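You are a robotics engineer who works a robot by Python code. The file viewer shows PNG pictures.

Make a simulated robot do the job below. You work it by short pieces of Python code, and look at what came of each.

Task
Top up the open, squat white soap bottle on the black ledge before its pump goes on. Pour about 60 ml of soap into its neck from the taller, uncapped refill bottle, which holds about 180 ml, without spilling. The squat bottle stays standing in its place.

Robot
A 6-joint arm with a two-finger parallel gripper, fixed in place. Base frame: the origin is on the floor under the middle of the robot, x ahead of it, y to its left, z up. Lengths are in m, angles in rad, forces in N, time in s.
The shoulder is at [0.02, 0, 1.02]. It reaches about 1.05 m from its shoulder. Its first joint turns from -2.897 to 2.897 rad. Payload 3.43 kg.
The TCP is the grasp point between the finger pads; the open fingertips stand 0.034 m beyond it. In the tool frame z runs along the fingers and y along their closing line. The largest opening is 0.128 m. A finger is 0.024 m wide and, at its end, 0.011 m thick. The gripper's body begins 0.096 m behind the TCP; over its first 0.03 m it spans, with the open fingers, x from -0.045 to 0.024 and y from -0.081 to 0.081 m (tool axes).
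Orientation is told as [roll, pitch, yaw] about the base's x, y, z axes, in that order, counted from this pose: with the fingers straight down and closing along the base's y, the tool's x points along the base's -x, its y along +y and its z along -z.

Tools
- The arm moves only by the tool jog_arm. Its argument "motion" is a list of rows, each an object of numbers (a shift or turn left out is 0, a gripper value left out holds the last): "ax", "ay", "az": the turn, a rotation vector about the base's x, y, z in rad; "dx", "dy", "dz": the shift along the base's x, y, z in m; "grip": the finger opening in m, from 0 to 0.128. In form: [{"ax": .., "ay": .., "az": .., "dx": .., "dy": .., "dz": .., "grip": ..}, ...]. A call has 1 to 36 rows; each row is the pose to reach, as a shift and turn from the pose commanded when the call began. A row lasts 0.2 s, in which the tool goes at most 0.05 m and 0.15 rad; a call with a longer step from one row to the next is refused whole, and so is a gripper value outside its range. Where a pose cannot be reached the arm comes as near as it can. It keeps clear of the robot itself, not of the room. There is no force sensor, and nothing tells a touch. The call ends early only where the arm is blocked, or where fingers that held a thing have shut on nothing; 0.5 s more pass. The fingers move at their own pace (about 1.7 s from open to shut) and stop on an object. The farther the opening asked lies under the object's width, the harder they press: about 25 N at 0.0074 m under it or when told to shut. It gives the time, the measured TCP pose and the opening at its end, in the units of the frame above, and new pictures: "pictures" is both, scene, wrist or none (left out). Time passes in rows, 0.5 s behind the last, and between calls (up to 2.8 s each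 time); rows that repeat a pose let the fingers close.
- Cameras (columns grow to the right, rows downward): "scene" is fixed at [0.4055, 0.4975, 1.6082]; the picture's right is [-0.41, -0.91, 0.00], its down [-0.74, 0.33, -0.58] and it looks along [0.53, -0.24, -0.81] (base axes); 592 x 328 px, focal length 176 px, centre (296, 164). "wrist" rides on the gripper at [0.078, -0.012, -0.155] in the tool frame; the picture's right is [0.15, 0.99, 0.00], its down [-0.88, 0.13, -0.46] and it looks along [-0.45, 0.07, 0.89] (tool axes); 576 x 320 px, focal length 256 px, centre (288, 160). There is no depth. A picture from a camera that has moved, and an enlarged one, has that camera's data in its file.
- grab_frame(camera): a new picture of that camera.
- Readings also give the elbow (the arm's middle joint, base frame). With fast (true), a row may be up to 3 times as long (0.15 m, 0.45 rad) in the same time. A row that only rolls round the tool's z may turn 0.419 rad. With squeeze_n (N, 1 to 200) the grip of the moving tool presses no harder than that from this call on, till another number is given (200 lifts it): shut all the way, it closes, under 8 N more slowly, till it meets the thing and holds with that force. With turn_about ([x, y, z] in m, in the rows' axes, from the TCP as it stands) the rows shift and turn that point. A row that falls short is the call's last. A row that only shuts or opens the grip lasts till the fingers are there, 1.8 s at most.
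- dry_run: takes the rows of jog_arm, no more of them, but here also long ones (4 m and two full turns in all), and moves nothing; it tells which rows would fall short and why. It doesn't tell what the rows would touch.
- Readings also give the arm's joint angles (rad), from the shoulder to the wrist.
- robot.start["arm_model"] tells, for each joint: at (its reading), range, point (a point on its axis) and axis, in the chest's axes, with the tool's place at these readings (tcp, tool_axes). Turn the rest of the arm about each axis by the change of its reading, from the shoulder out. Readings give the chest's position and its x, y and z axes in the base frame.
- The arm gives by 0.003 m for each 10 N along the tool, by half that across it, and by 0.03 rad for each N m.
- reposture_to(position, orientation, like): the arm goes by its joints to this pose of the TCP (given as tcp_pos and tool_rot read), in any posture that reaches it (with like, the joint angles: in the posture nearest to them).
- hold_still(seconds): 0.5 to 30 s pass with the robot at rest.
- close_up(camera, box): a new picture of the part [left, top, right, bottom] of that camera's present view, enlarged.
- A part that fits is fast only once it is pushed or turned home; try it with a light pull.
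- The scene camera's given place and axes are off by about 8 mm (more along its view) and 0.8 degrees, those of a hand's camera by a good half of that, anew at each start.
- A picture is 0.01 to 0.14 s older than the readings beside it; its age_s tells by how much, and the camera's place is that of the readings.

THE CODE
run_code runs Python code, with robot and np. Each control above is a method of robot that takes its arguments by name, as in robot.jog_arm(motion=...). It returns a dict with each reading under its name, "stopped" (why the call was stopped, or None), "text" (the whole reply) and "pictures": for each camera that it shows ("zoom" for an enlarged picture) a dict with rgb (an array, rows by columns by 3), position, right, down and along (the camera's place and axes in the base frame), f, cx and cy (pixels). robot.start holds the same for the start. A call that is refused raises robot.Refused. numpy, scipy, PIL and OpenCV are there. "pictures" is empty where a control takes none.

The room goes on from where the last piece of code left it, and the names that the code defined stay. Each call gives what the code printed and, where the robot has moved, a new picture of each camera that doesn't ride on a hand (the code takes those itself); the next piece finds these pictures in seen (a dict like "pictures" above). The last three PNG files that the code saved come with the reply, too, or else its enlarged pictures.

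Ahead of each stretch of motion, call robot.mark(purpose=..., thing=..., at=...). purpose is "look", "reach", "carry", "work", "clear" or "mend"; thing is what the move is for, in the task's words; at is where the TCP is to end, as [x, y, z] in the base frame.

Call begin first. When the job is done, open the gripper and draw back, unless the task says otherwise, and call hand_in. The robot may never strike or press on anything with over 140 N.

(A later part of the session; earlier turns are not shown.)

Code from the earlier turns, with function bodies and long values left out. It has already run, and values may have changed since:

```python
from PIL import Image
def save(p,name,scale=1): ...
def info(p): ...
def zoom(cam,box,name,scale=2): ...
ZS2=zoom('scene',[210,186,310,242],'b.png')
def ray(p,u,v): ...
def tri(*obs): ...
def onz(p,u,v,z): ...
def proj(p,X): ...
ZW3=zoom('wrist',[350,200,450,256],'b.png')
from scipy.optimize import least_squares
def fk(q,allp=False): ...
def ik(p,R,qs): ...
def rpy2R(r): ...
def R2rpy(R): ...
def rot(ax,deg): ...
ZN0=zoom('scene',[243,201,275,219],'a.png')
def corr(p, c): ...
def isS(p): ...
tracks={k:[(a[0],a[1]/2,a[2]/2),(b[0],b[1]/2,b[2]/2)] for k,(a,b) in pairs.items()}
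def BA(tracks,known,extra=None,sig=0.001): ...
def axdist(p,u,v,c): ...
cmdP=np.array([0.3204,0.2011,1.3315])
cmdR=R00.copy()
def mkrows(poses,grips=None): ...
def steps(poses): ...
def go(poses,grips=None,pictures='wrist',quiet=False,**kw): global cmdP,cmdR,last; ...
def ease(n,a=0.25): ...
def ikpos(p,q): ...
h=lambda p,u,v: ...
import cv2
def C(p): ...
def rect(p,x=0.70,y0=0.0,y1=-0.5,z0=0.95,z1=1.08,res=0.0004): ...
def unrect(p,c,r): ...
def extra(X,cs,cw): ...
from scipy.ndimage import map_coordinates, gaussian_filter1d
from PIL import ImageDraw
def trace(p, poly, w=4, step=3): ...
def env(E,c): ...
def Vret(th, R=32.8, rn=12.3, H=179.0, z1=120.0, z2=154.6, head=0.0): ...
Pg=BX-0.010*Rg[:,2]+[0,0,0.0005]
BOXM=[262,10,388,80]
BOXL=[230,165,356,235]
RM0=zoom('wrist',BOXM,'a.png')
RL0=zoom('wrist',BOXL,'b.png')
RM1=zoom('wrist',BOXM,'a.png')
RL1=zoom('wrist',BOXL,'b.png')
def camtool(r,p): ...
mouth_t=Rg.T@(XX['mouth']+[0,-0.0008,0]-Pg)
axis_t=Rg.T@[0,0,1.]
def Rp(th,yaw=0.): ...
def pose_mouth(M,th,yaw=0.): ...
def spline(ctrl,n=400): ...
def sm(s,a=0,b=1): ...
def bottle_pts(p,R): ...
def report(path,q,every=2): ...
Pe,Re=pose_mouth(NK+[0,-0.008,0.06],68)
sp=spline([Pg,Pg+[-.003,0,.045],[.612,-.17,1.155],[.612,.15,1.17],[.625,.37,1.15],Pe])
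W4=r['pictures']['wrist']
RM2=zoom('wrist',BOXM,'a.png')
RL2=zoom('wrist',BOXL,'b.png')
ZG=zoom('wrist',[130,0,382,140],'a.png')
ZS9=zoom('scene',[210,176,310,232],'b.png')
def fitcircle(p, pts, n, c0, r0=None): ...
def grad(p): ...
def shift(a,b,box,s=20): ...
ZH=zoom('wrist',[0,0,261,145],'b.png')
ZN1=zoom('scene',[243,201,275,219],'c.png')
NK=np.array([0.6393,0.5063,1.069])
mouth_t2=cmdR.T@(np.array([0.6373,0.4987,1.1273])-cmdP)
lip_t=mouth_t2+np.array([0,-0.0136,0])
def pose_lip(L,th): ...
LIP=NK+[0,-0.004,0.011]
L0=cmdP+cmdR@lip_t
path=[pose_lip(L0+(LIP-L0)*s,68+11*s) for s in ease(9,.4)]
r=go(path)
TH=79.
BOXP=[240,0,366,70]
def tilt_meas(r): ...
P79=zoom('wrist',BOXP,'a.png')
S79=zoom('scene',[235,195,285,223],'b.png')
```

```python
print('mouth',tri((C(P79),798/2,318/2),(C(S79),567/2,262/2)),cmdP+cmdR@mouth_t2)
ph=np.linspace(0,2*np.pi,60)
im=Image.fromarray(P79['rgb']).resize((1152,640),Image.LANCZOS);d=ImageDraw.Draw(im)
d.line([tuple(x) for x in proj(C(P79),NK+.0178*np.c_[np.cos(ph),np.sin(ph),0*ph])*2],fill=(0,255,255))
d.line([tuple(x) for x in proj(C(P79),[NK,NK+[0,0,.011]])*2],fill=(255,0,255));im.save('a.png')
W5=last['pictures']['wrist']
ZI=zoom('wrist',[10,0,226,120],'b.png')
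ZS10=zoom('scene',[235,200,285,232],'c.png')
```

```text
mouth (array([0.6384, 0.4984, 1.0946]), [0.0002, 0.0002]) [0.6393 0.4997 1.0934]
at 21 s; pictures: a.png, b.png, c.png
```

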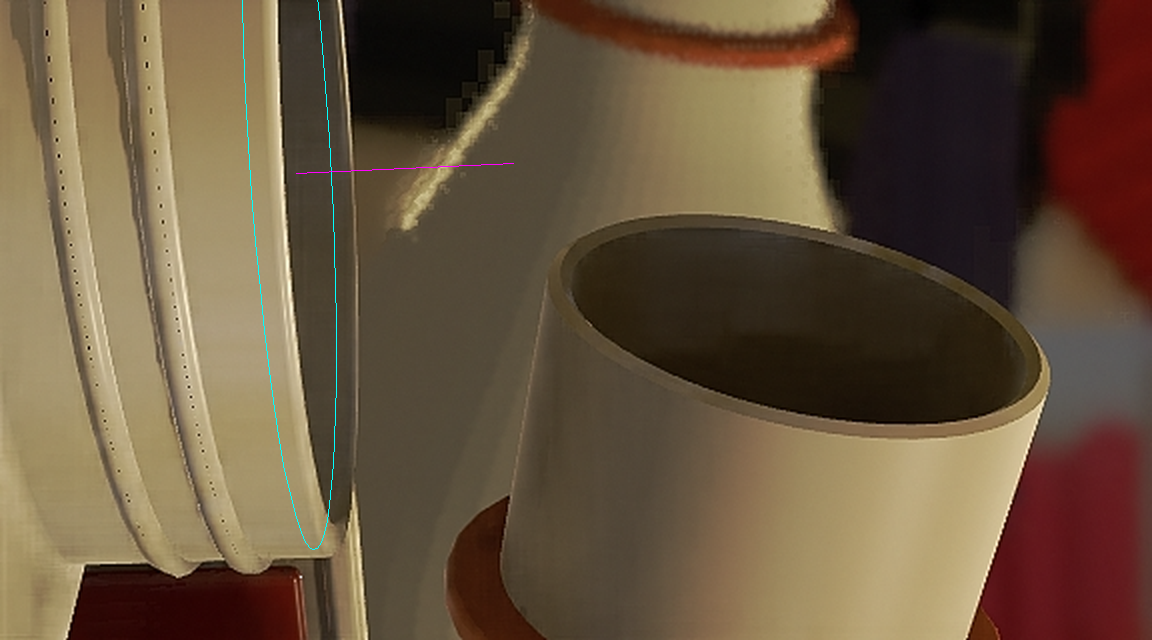

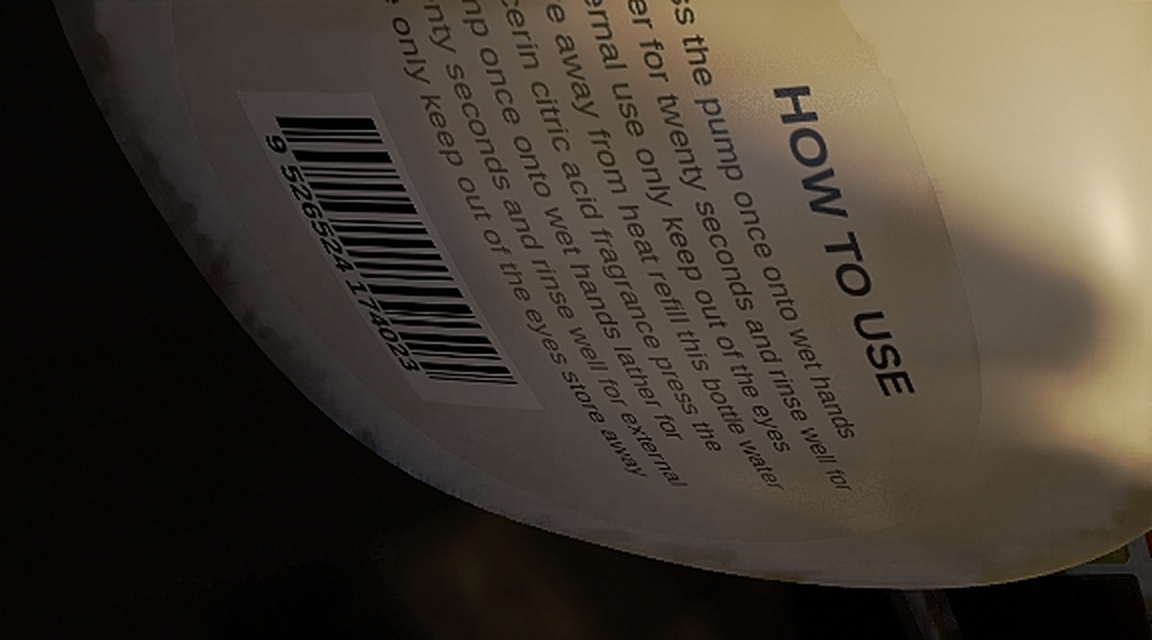

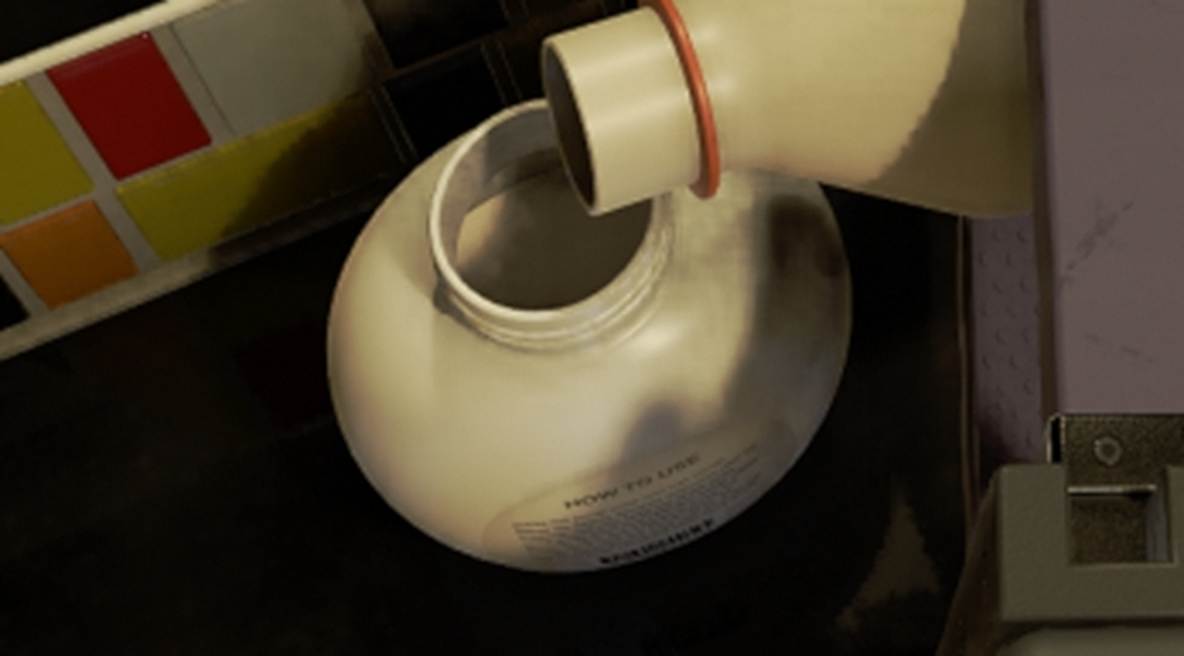

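```python
from scipy.interpolate import PchipInterpolator
surf=[tri(h(C(ZI),372,117),h(C(ZH),203,366),h(C(ZW3),626,216))[0],tri(h(C(ZI),515,385),h(C(ZH),313,520),h(C(ZW3),537,201))[0],
 tri(h(C(ZI),276,117),h(C(ZH),156,374),h(C(ZW3),610,192))[0],tri(h(C(ZI),430,379),h(C(ZH),268,513),h(C(ZW3),524,177))[0],
 tri(h(C(ZI),792,89),h(C(ZH),438,297),h(C(ZW3),694,317))[0],tri(h(C(ZI),903,395),h(C(ZH),579,482),h(C(ZW3),594,299))[0],
 tri(h(C(ZI),640,476),h(C(ZH),392,575),h(C(ZW3),510,216))[0]][:6]
print(np.array(surf))
sil=[(ZS2,[(495,258),(462,297),(445,335),(441,380),(455,425),(490,464),(535,486),(585,492),(640,480),(690,451),(725,405),(742,345),(735,295),(710,252),(670,224),(625,214)]),
(ZW3,[(378,450),(350,390),(334,320),(331,255),(348,198),(395,164),(460,149),(540,158),(610,187),(680,236),(781,420),(772,480)]),
(ZH,[(105,3),(50,70),(3,148),(3,255),(40,355),(110,438),(250,540),(380,590),(520,611),(660,608),(780,578),(860,515),(903,430),(735,3)]),
(ZI,[(55,5),(95,95),(160,215),(270,355),(380,455),(520,520),(700,562),(900,587),(1050,575),(1148,532)])]
zk=np.array([.969,.977,.99,1.005,1.02,1.032,1.042,1.05]);zg=np.linspace(.969,1.05,163)
def sq(x,X):
    a=PchipInterpolator(zk,x[5:])(X[...,2]);c,s=np.cos(x[3]),np.sin(x[3]);dx,dy=X[...,0]-x[0],X[...,1]-x[1]
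    u,v=(c*dx+s*dy)/x[2],-s*dx+c*dy
    return (abs(u)**x[4]+abs(v)**x[4])**(1/x[4])-a
RY=[]
for p,pts in sil:
    for u,v in pts:
        o,d=ray(C(p),u/2,v/2);t0=(np.array([.639,.506,1.01])-o)@d;X=o+np.outer(t0+np.linspace(-.06,.06,400),d);RY.append(X[(X[:,2]>.969)&(X[:,2]<1.05)])
f=lambda x:np.r_[[sq(x,X).min() if len(X) else 0 for X in RY],sq(x,np.array(surf)),(x[0]-.6393)*2,(x[1]-.5063)*2,np.diff(np.diff(x[5:])/np.diff(zk))*.0005]
s=least_squares(f,np.r_[.639,.506,.8,0,2,.03,.035,.04,.043,.044,.042,.036,.025]);SQ=s.x;print(SQ,np.std(s.fun))
from math import gamma
def area(z):
    a=PchipInterpolator(zk,SQ[5:])(z);n=SQ[4];return 4*gamma(1+1/n)**2/gamma(1+2/n)*(a-.0013)*(a*SQ[2]-.0013)
def vol(z): zz=np.linspace(.972,z,100);return float(area(zz).mean()*(z-.972)*1e6)
def level(p,u,v):
    o,d=ray(C(p),u,v);zz=np.arange(1.04,.969,-.0001);X=o+np.outer((zz-o[2])/d[2],d);i=np.argmax(sq(SQ,X)>-.0016);return round(zz[i],4),round(vol(zz[i]),1)
print([level(ZN1,u/2,v/2) for u,v in [(450,328),(500,299),(560,274),(640,251)]],'limit',level(ZN1,545/2,245/2),level(ZN1,490/2,272/2))
print([(z,round(vol(z))) for z in (.98,.99,1.,1.01,1.02,1.03,1.04,1.05)])
```

```text
[[0.6084 0.5184 1.0017]
 [0.6076 0.4997 0.9999]
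 [0.6092 0.5184 0.994 ]
 [0.6087 0.5002 0.9922]
 [0.6079 0.5192 1.0325]
 [0.6067 0.498  1.0323]]
[ 0.6392  0.5063  0.797  -0.0237  2.0878  0.0224  0.0332  0.0381  0.0411
  0.0423  0.0409  0.0366  0.0286] 0.0006622935793060269
[(np.float64(1.0096), 125.0), (np.float64(1.0099), 126.3), (np.float64(1.0098), 125.8), (np.float64(1.0098), 125.8)] limit (np.float64(1.0173), 157.1) (np.float64(1.0165), 153.8)
[(0.98, 19), (0.99, 50), (1.0, 87), (1.01, 127), (1.02, 169), (1.03, 210), (1.04, 247), (1.05, 274)]
at 21 s; pictures: none, as the robot has not moved
```

```python
HIST=[(last['time'],79.,tilt_meas(last))];PICS=[]
BOXS=[247,203,269,217]
def tilt(th,n,L=None,a=.3):
    global TH,LIP
    L=LIP if L is None else L
    t0=last['time']
    r=go([pose_lip(LIP+(L-LIP)*s,TH+(th-TH)*s) for s in ease(n,a)],pictures=None,quiet=True)
    TH=th;LIP=L;HIST.append((r['time'],th,tilt_meas(r)));print(t0,HIST[-1],r['finger_gap']);return r
def look(name='a.png'):
    r1=robot.close_up(camera='wrist',box=BOXP);r2=robot.close_up(camera='scene',box=BOXS)
    a,b=r1['pictures']['zoom'],r2['pictures']['zoom'];PICS.append((r1.get('time'),TH,a,b))
    g=lambda x:(np.clip((x/255.)**.75*1.1,0,1)*255).astype(np.uint8)
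    im=np.hstack([g(a['rgb']),g(b['rgb'][:320])]);Image.fromarray(im).resize((1752,480),Image.LANCZOS).save(name);return a,b
tilt(84,7,NK+[0.0005,-0.0022,0.0105])
a,b=look();print(PICS[-1][:2],info(b))
```

```text
20.3 (22.6, 84, 83.86187154624834) 0.0672
(None, 84) ({'position': array([0.4055, 0.4975, 1.6082]), 'right': array([-0.409 , -0.9125,  0.    ]), 'down': array([-0.7431,  0.333 , -0.5805]), 'along': array([ 0.5297, -0.2374, -0.8143]), 'f': 2813.9, 'cx': 904.0, 'cy': -572.0, 'age_s': 0.065}, (328, 592, 3))
at 23 s; pictures: scene, a.png
```

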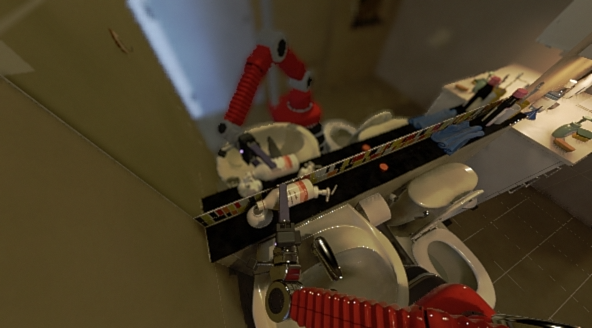

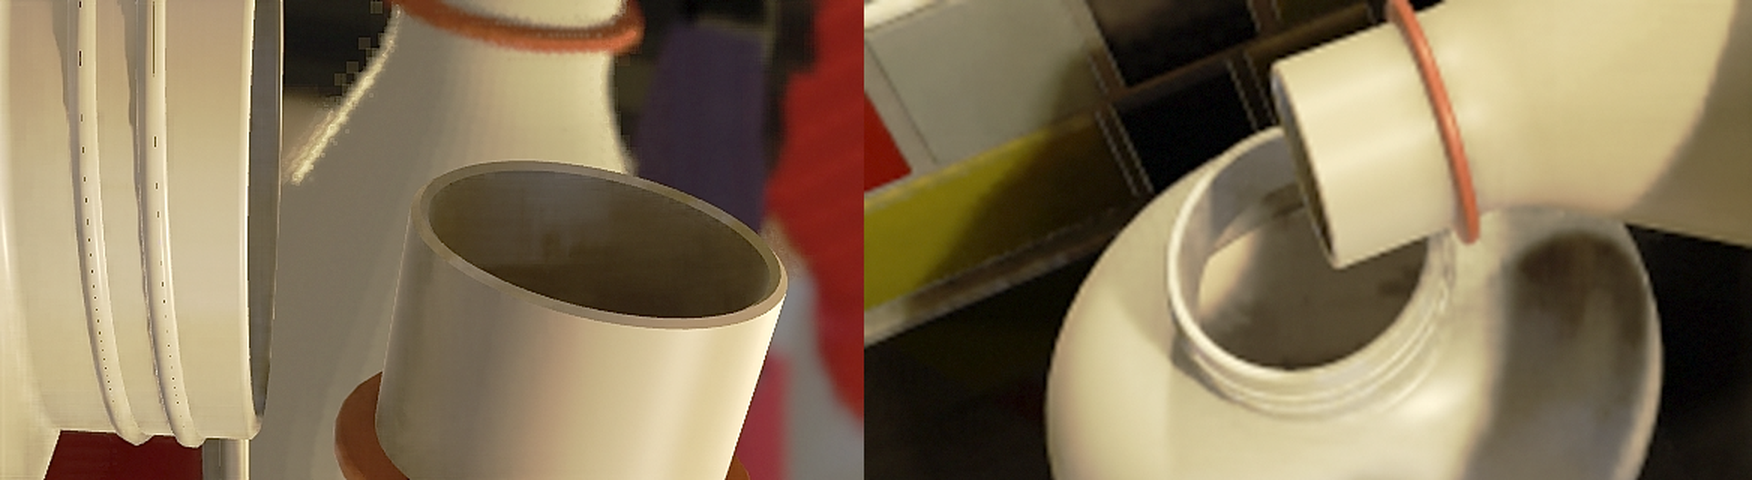

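```python
def levelprof(p,vr=(-.001,.011)):
    g=np.log(p['rgb'].astype(float).mean(2)+5);zz=np.arange(1.004,1.024,.0001);out=[]
    c,s_=np.cos(SQ[3]),np.sin(SQ[3])
    for z in zz:
        a=PchipInterpolator(zk,SQ[5:])(z)-.0016;v=np.linspace(*vr,40);u=SQ[2]*(a**SQ[4]-abs(v)**SQ[4])**(1/SQ[4])
        uv=proj(C(p),np.c_[SQ[0]+c*u-s_*v,SQ[1]+s_*u+c*v,np.full(40,z)])-.5
        out.append(map_coordinates(g,[uv[:,1],uv[:,0]],order=1))
    e=np.abs(gaussian_filter1d(np.array(out),4,axis=0,order=1)).mean(1)*1000
    return [(round(float(zz[i]),4),round(vol(zz[i]),1),round(float(e[i]),1)) for i in range(1,len(e)-1) if e[i]>e[i-1] and e[i]>=e[i+1] and e[i]>2]
print(levelprof(ZN0),levelprof(ZN1),levelprof(b),sep='\n')
tilt(87,7)
a,b=look();print(levelprof(b))
```

```text
[(1.0058, 109.6, 4.9), (1.0078, 117.7, 4.3), (1.0098, 125.8, 30.7), (1.0117, 133.7, 12.7), (1.015, 147.4, 4.1), (1.0177, 158.8, 20.7), (1.0214, 174.5, 2.3)]
[(1.0057, 109.2, 5.4), (1.0077, 117.3, 4.3), (1.0098, 125.8, 31.3), (1.0117, 133.7, 12.8), (1.0147, 146.2, 3.7), (1.0178, 159.2, 20.6)]
[(1.0054, 108.0, 5.2), (1.0077, 117.3, 4.3), (1.0097, 125.4, 21.3), (1.0116, 133.3, 8.6), (1.0148, 146.6, 7.8), (1.0178, 159.2, 11.7)]
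22.6 (24.7, 87, 86.81748877707211) 0.0672
[(1.0054, 108.0, 5.9), (1.0058, 109.6, 6.0), (1.0069, 114.0, 5.2), (1.0075, 116.5, 5.3), (1.0097, 125.4, 20.7), (1.0117, 133.7, 9.3), (1.0151, 147.9, 7.8), (1.0178, 159.2, 9.7), (1.0225, 179.1, 2.4)]
at 25 s; pictures: scene, a.png
```

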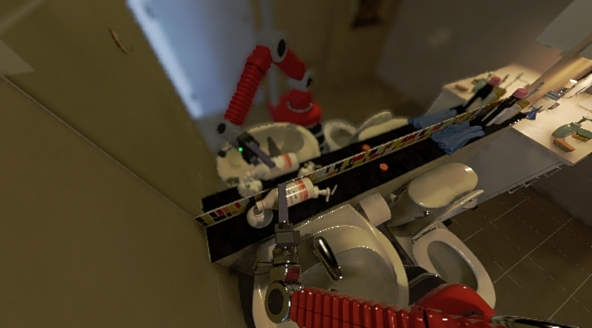

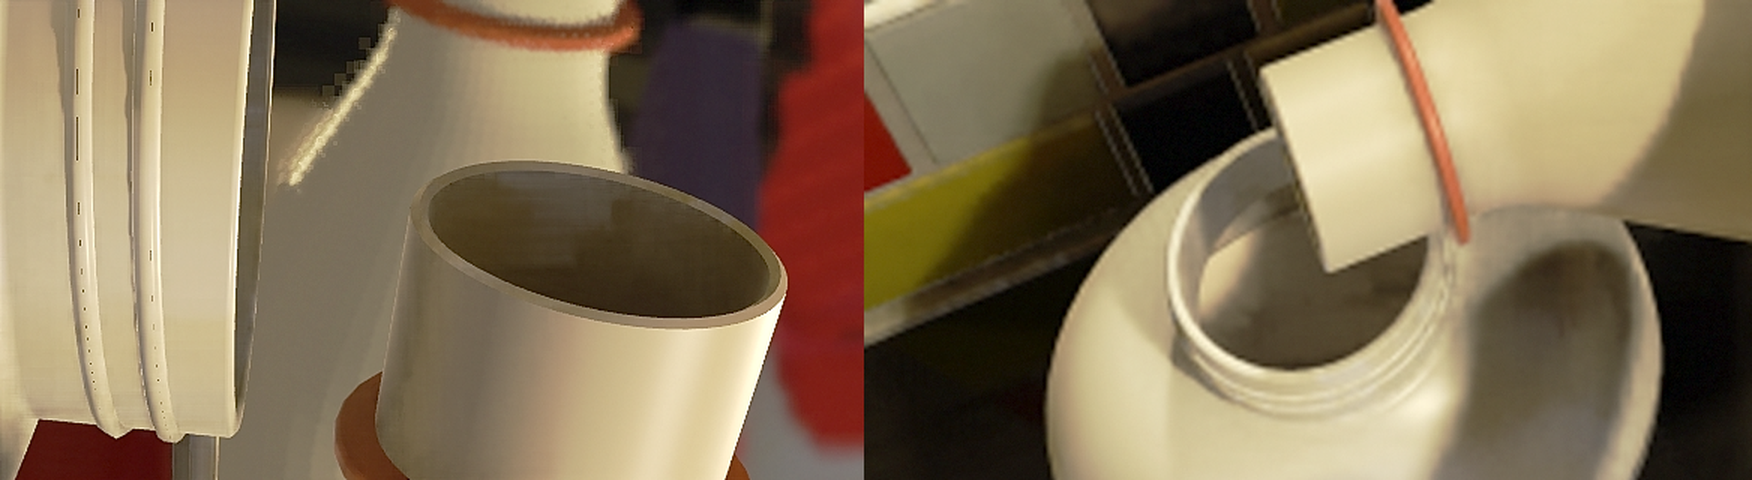

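```python
a,b=look('b.png')
tilt(88.5,4)
a,b=look();print(levelprof(b))
```

```text
24.7 (26.5, 88.5, 88.46698696137227) 0.0672
[(1.0057, 109.2, 7.5), (1.0061, 110.8, 7.3), (1.0102, 127.5, 16.0), (1.0119, 134.5, 2.8), (1.0149, 147.0, 8.9), (1.0163, 152.9, 9.6), (1.0166, 154.2, 9.5), (1.0225, 179.1, 2.3)]
at 27 s; pictures: scene, b.png, a.png
```

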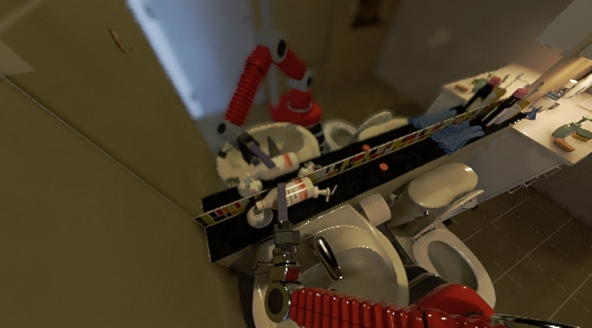

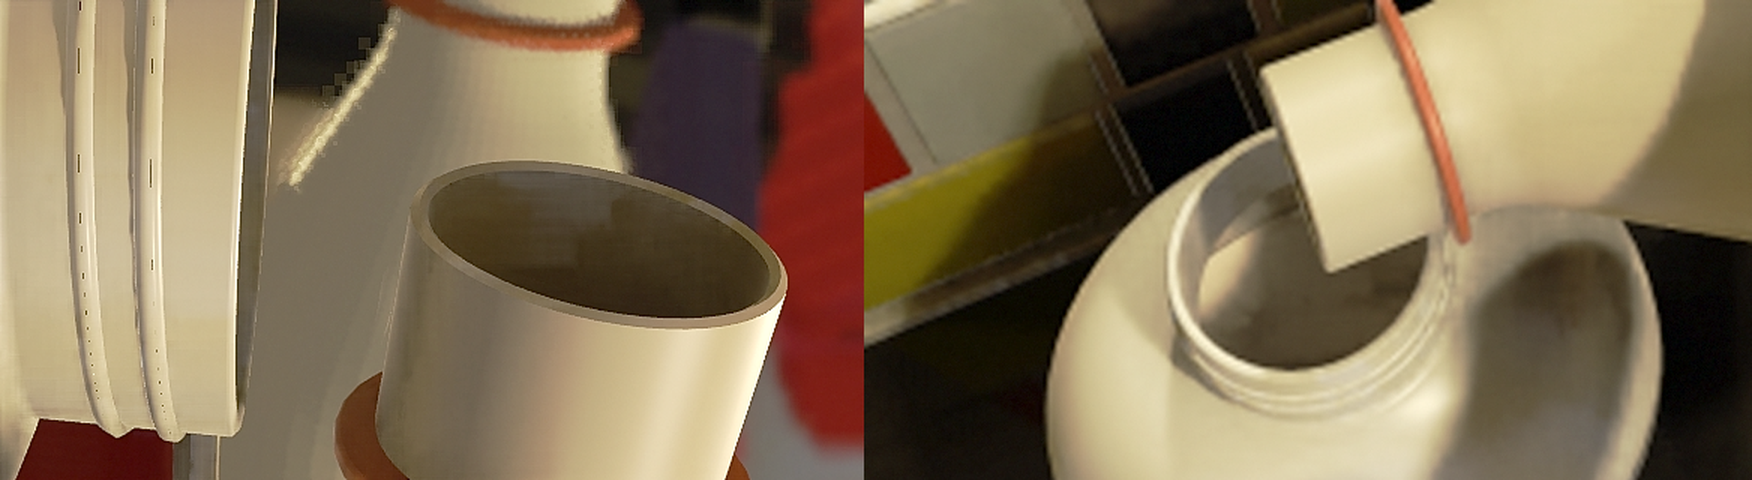

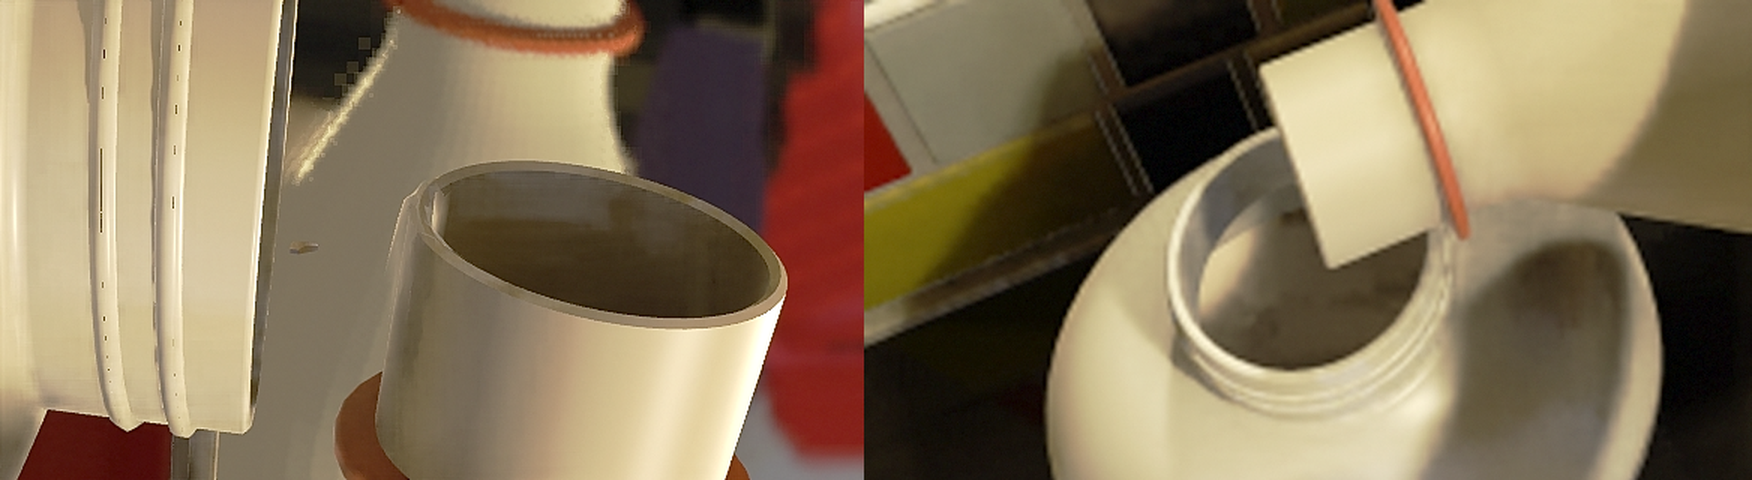

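```python
a,b=look();print(levelprof(b,(0.0,.010)))
r=robot.grab_frame(camera='wrist');print(r['text']);save(r['pictures']['wrist'],'wrist.png',2)
```

```text
[(1.0077, 117.3, 30.0), (1.0111, 131.2, 6.9), (1.0138, 142.4, 14.3), (1.0158, 150.8, 9.7), (1.0177, 158.8, 12.7), (1.0206, 171.1, 14.6)]
taken
at 30 s; pictures: a.png, wrist.png
```

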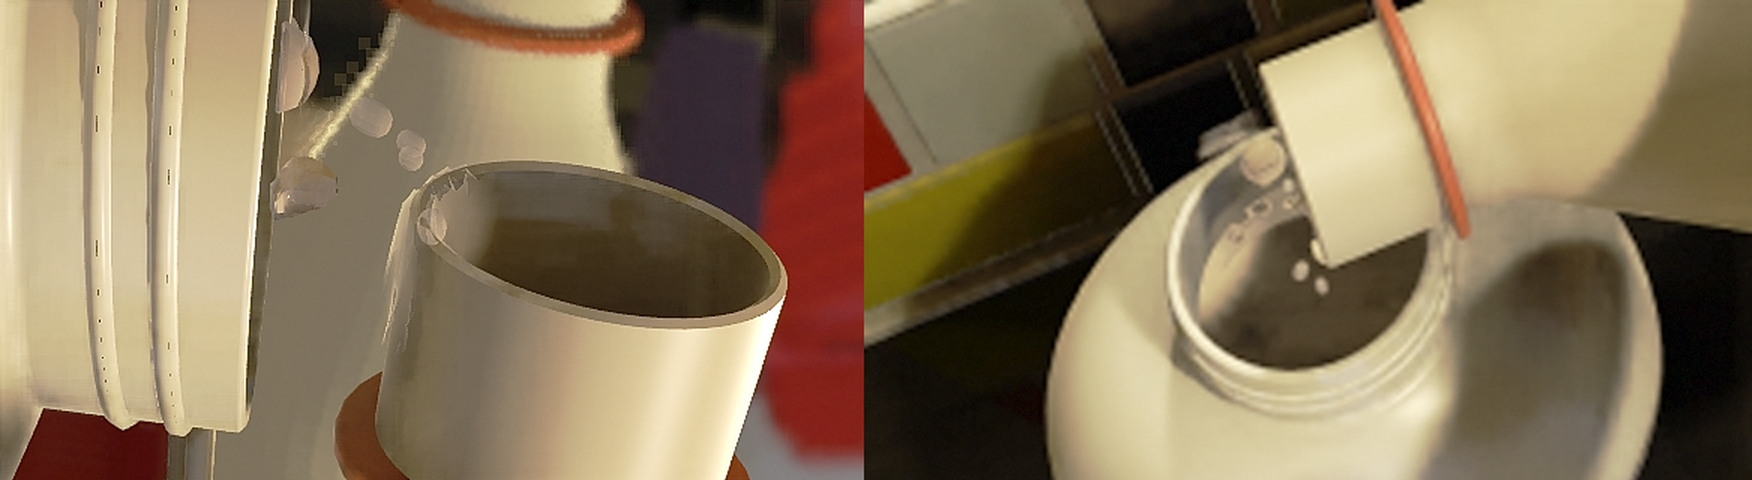

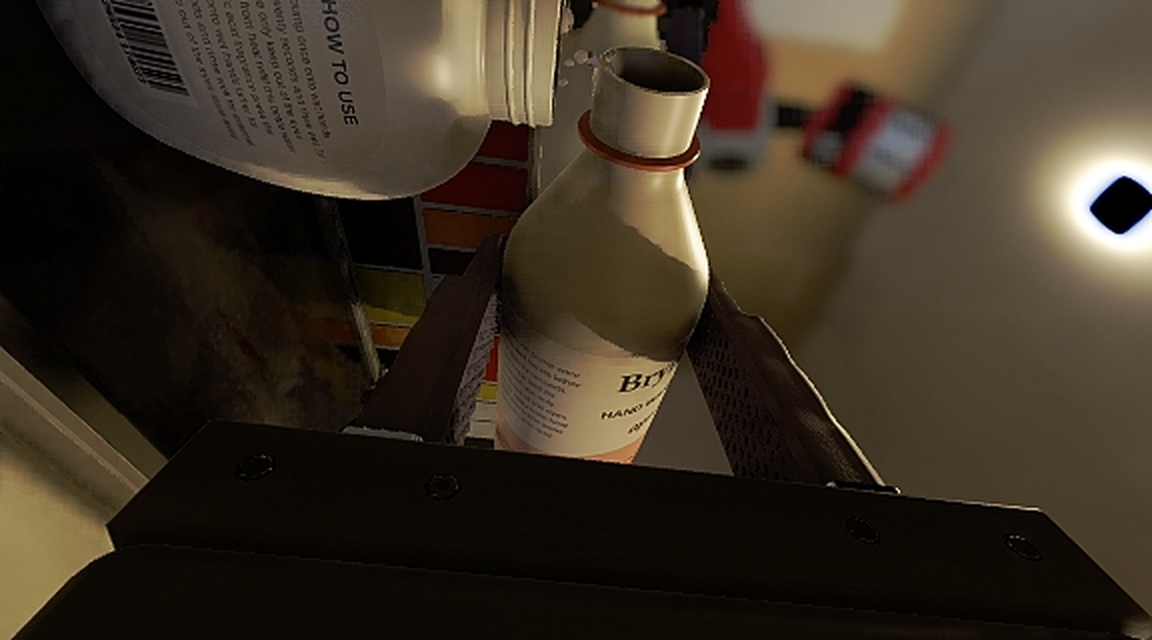

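```python
pa,pb=a,b
print('rim blob',tri((C(pa),297/1.5,65/1.5),(C(pb),(1232-864)/1.5,135/1.5)),tri((C(pa),297/1.5,65/1.5),(C(pb),(1262-864)/1.5,160/1.5)))
print('blob2',tri((C(pa),305/1.5,185/1.5),(C(pb),(1262-864)/1.5,160/1.5)),NK)
a,b=look();print(levelprof(b,(0.0,.010)))
ZS11=zoom('scene',[235,200,285,232],'c.png')
ZJ=zoom('wrist',[150,0,366,120],'b.png')
```

```text
rim blob (array([0.6564, 0.5083, 1.0715]), [0.0012, 0.0012]) (array([0.6522, 0.5076, 1.0713]), [0.0007, 0.0007])
blob2 (array([0.6498, 0.5042, 1.0733]), [0.0029, 0.0029]) [0.6393 0.5063 1.069 ]
[(1.005, 106.4, 5.8), (1.0058, 109.6, 5.8), (1.008, 118.5, 25.6), (1.0106, 129.1, 2.1), (1.0129, 138.7, 5.2), (1.0159, 151.2, 9.1), (1.0177, 158.8, 11.8), (1.0201, 169.0, 17.3), (1.0232, 182.1, 3.2)]
at 34 s; pictures: a.png, c.png, b.png
```

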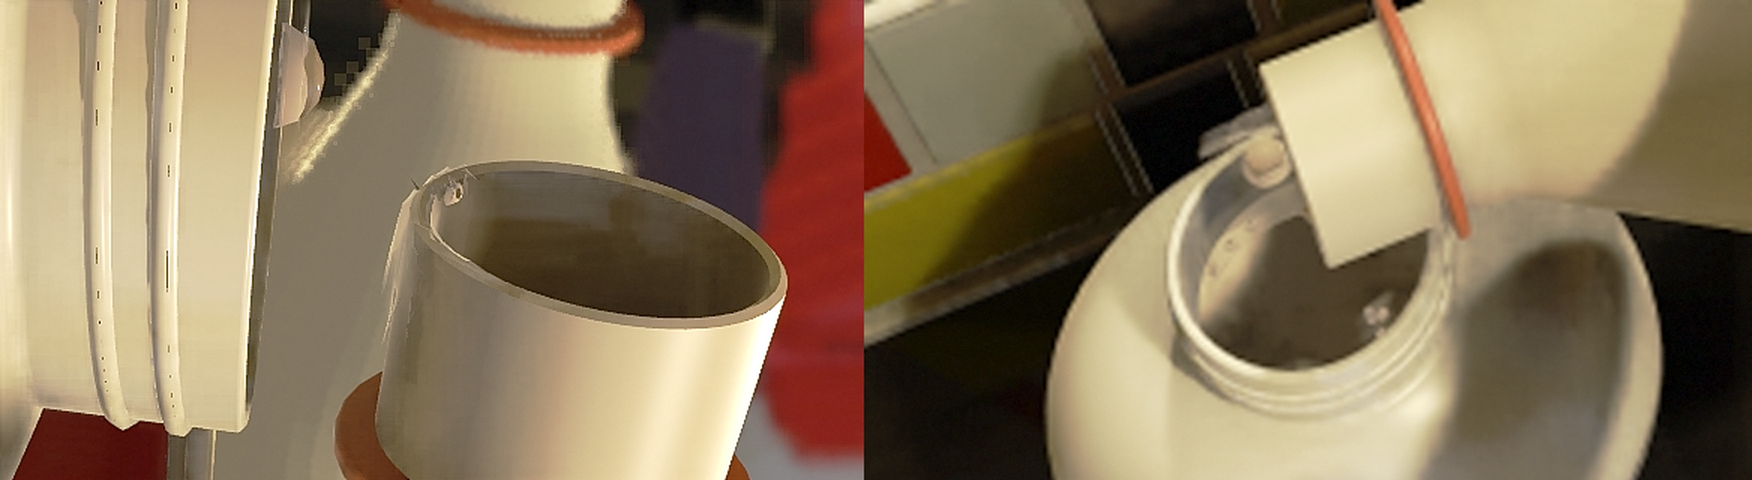

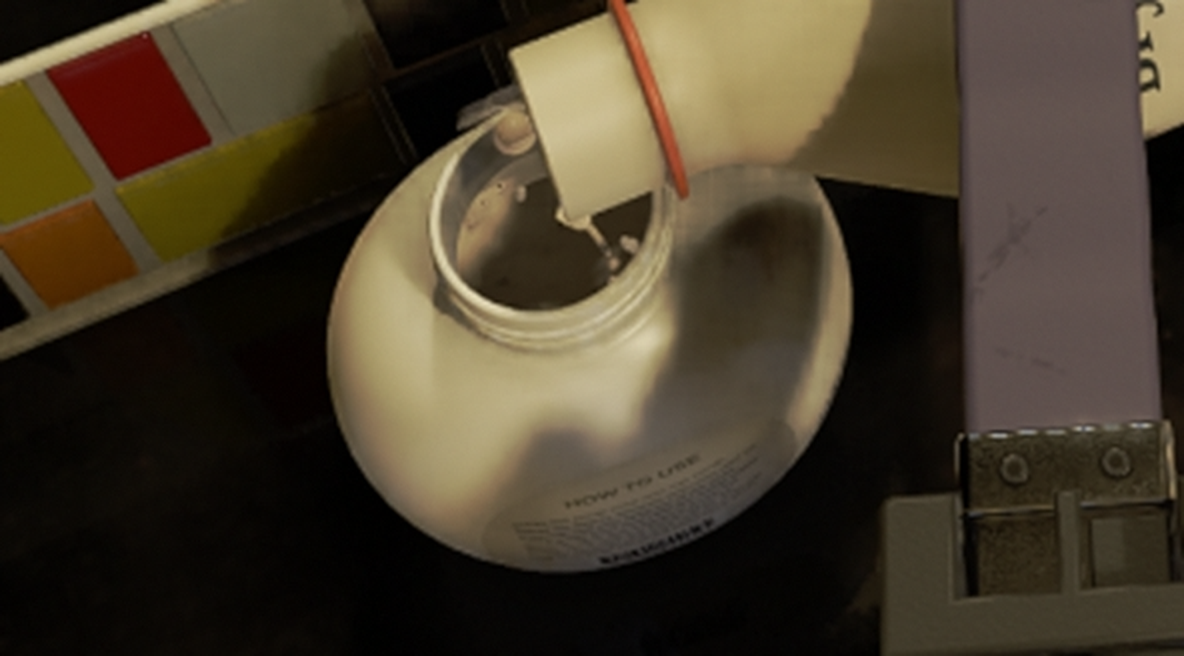

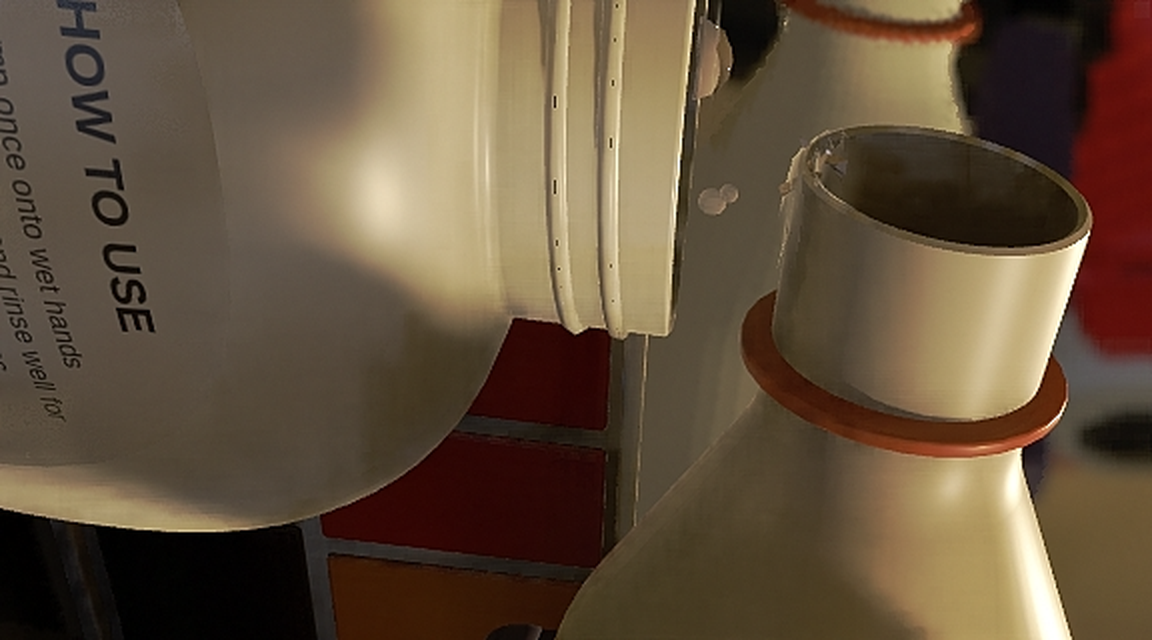

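```python
a,b=look();print(levelprof(b,(0.0,.008)))
def crop(p):
    u,v=proj(C(p),NK);im=Image.fromarray(p['rgb']).crop((int(u-95),int(v-100),int(u+95),int(v+90))).resize((570,570),Image.BICUBIC)
    return (np.clip((np.array(im)/255.)**.8*1.45,0,1)*255).astype(np.uint8)
L=[crop(x[3]) for x in PICS[-5:]]+[crop(ZN0)]
Image.fromarray(np.vstack([np.hstack(L[:3]),np.hstack(L[3:])])).save('b.png')
```

```text
[(1.0049, 106.0, 6.0), (1.0082, 119.3, 23.7), (1.0107, 129.5, 2.7), (1.0115, 132.8, 2.7), (1.0136, 141.6, 6.6), (1.0172, 156.7, 12.6), (1.0195, 166.4, 17.3), (1.0233, 182.5, 6.0)]
at 36 s; pictures: a.png, b.png
```

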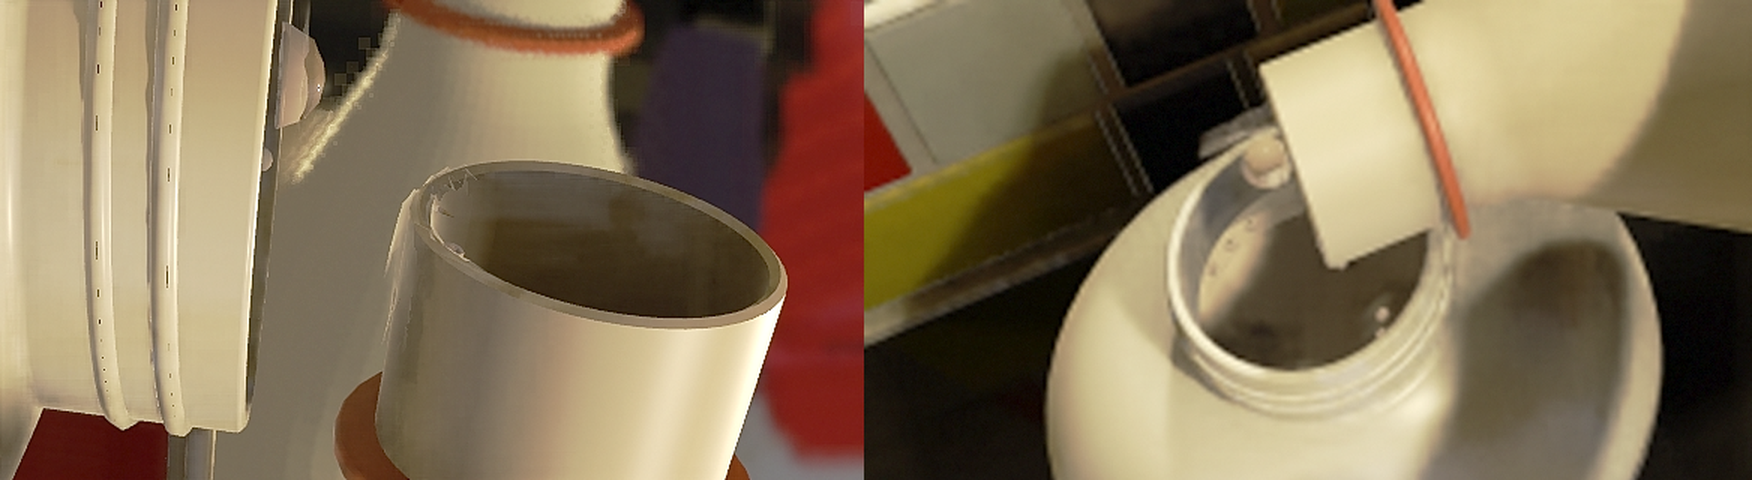

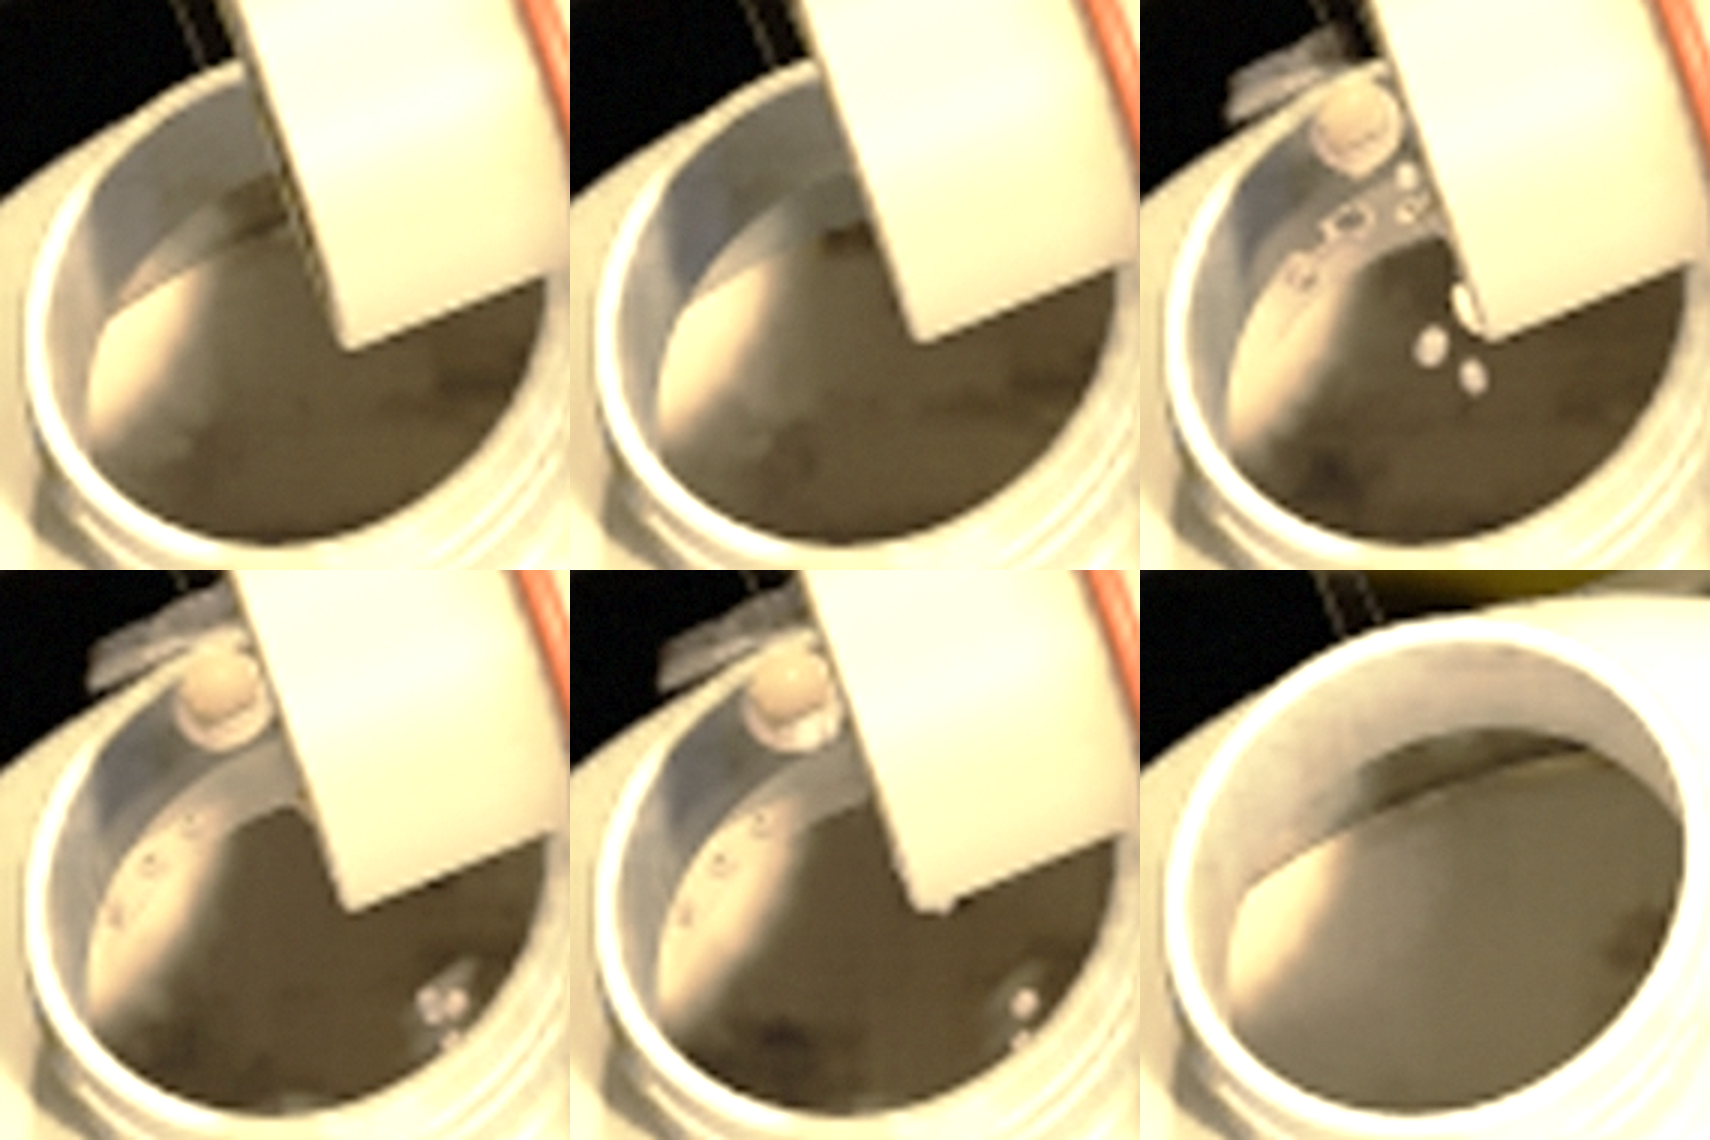

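```python
a,b=look();print(levelprof(b,(0.0,.008)))
print('mouth',tri((C(a),798/2,318/2),(C(b),(1297-864)/1.5,166.5/1.5)),cmdP+cmdR@mouth_t2)
ZL=robot.close_up(camera='wrist',box=[276,15,330,45])['pictures']['zoom']
gam=lambda x,k=1.3:(np.clip((x/255.)**.75*k,0,1)*255).astype(np.uint8)
Image.fromarray(gam(ZL['rgb'])).resize((1152,640),Image.LANCZOS).save('b.png')
ZS12=robot.close_up(camera='scene',box=[230,180,340,242])['pictures']['zoom']
Image.fromarray(gam(ZS12['rgb'])).resize((1184,656),Image.LANCZOS).save('c.png')
```

```text
[(1.0048, 105.6, 4.4), (1.0081, 118.9, 26.4), (1.0134, 140.7, 8.6), (1.0173, 157.1, 13.8), (1.0196, 166.9, 20.7), (1.0234, 182.9, 5.6)]
mouth (array([0.6393, 0.5032, 1.0934]), [0.0007, 0.0007]) [0.6398 0.5037 1.0931]
at 37 s; pictures: a.png, b.png, c.png
```

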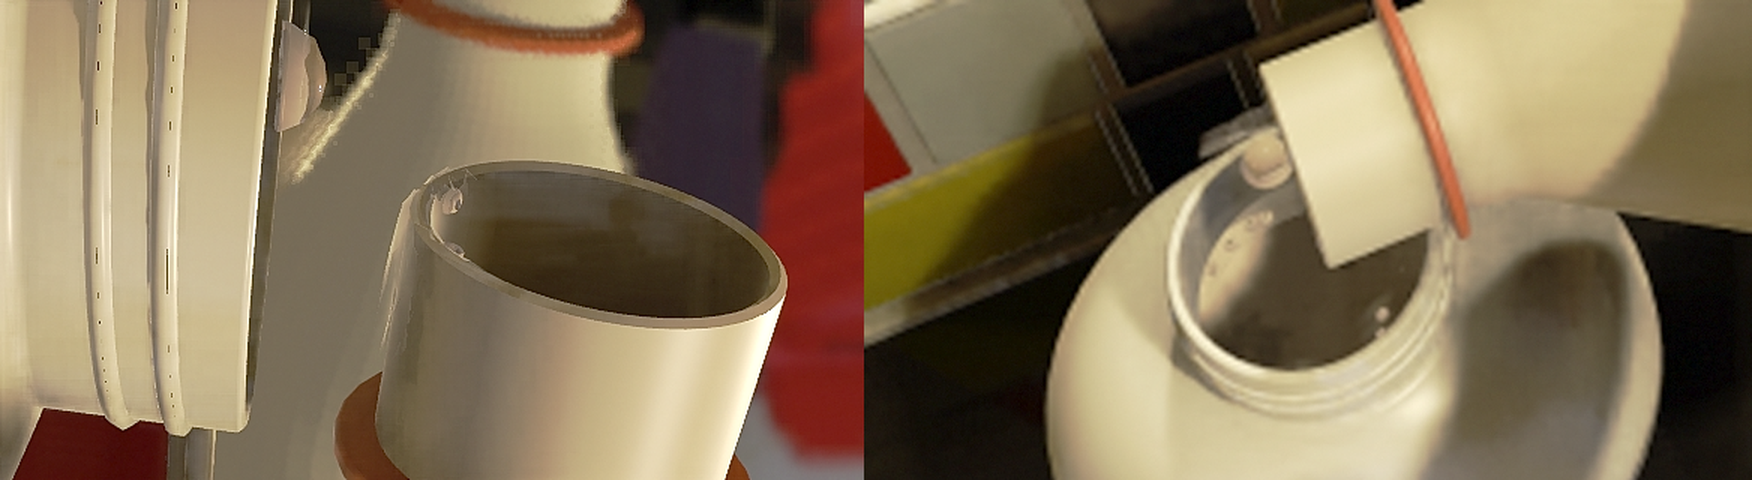

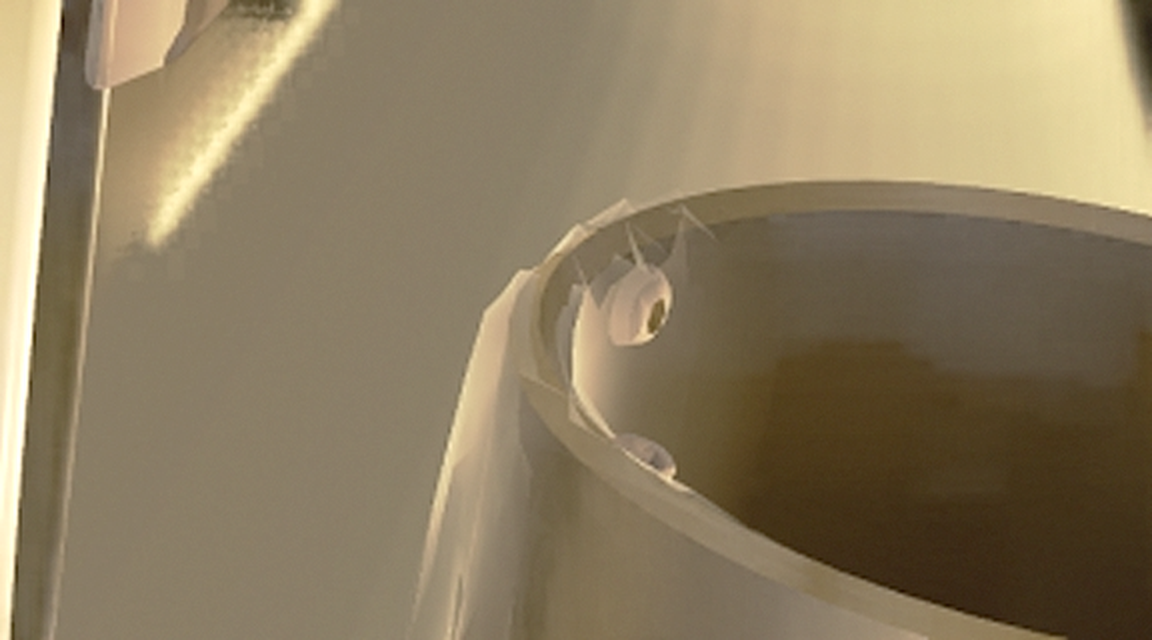

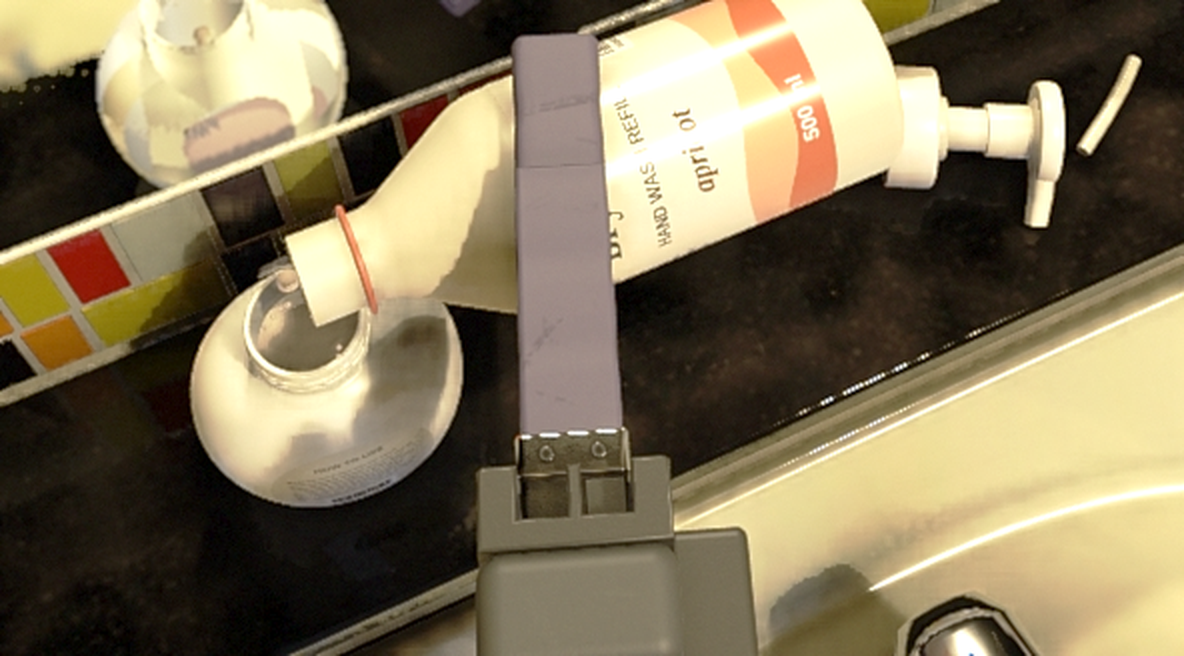

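```python
def crop2(ps,k=1.25):
    out=0
    for p in ps:
        u,v=proj(C(p),NK);out=out+np.array(Image.fromarray(p['rgb']).crop((int(u-85),int(v-105),int(u+35),int(v+55))).resize((480,640),Image.BICUBIC)).astype(float)
    return out/len(ps)
print(len(PICS),[x[1] for x in PICS])
fr=[crop2([PICS[1][3],PICS[2][3]]),crop2([PICS[3][3]]),crop2([PICS[4][3]]),crop2([x[3] for x in PICS[5:]])]
top=np.hstack([np.clip(f*1.3,0,255) for f in fr])
def hp(f):
    g=np.log(f.mean(2)+5);g=g-cv2.GaussianBlur(g,(0,0),14);return np.repeat(np.clip(128+g*700,0,255)[...,None],3,2)
Image.fromarray(np.vstack([top,np.hstack([hp(f) for f in fr])]).astype(np.uint8)).save('a.png')
for x in PICS: print([y for y in levelprof(x[3],(-.001,.004)) if y[2]>6])
```

```text
8 [84, 87, 87, 88.5, 88.5, 88.5, 88.5, 88.5]
[(1.0098, 125.8, 24.9), (1.0117, 133.7, 14.9), (1.0179, 159.7, 24.0)]
[(1.0057, 109.2, 6.7), (1.0098, 125.8, 22.2), (1.0118, 134.1, 14.1), (1.0154, 149.1, 6.7), (1.018, 160.1, 19.4)]
[(1.0056, 108.8, 7.7), (1.0098, 125.8, 22.5), (1.0117, 133.7, 14.4), (1.0151, 147.9, 6.6), (1.018, 160.1, 20.2)]
[(1.0065, 112.4, 11.0), (1.01, 126.7, 25.1), (1.0179, 159.7, 7.6)]
[(1.0076, 116.9, 41.7), (1.0112, 131.6, 9.8), (1.0125, 137.0, 8.3), (1.0136, 141.6, 7.1), (1.0142, 144.1, 7.5), (1.0159, 151.2, 9.9), (1.0186, 162.6, 13.9), (1.0203, 169.8, 21.5), (1.0208, 171.9, 21.0), (1.021, 172.8, 21.0), (1.023, 181.2, 10.7)]
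[(1.0081, 118.9, 39.0), (1.018, 160.1, 14.7), (1.02, 168.5, 28.3)]
[(1.0082, 119.3, 31.5), (1.0195, 166.4, 26.3), (1.0234, 182.9, 6.1)]
[(1.0081, 118.9, 32.5), (1.0176, 158.4, 8.3), (1.0196, 166.9, 30.6)]
at 37 s; pictures: a.png
```

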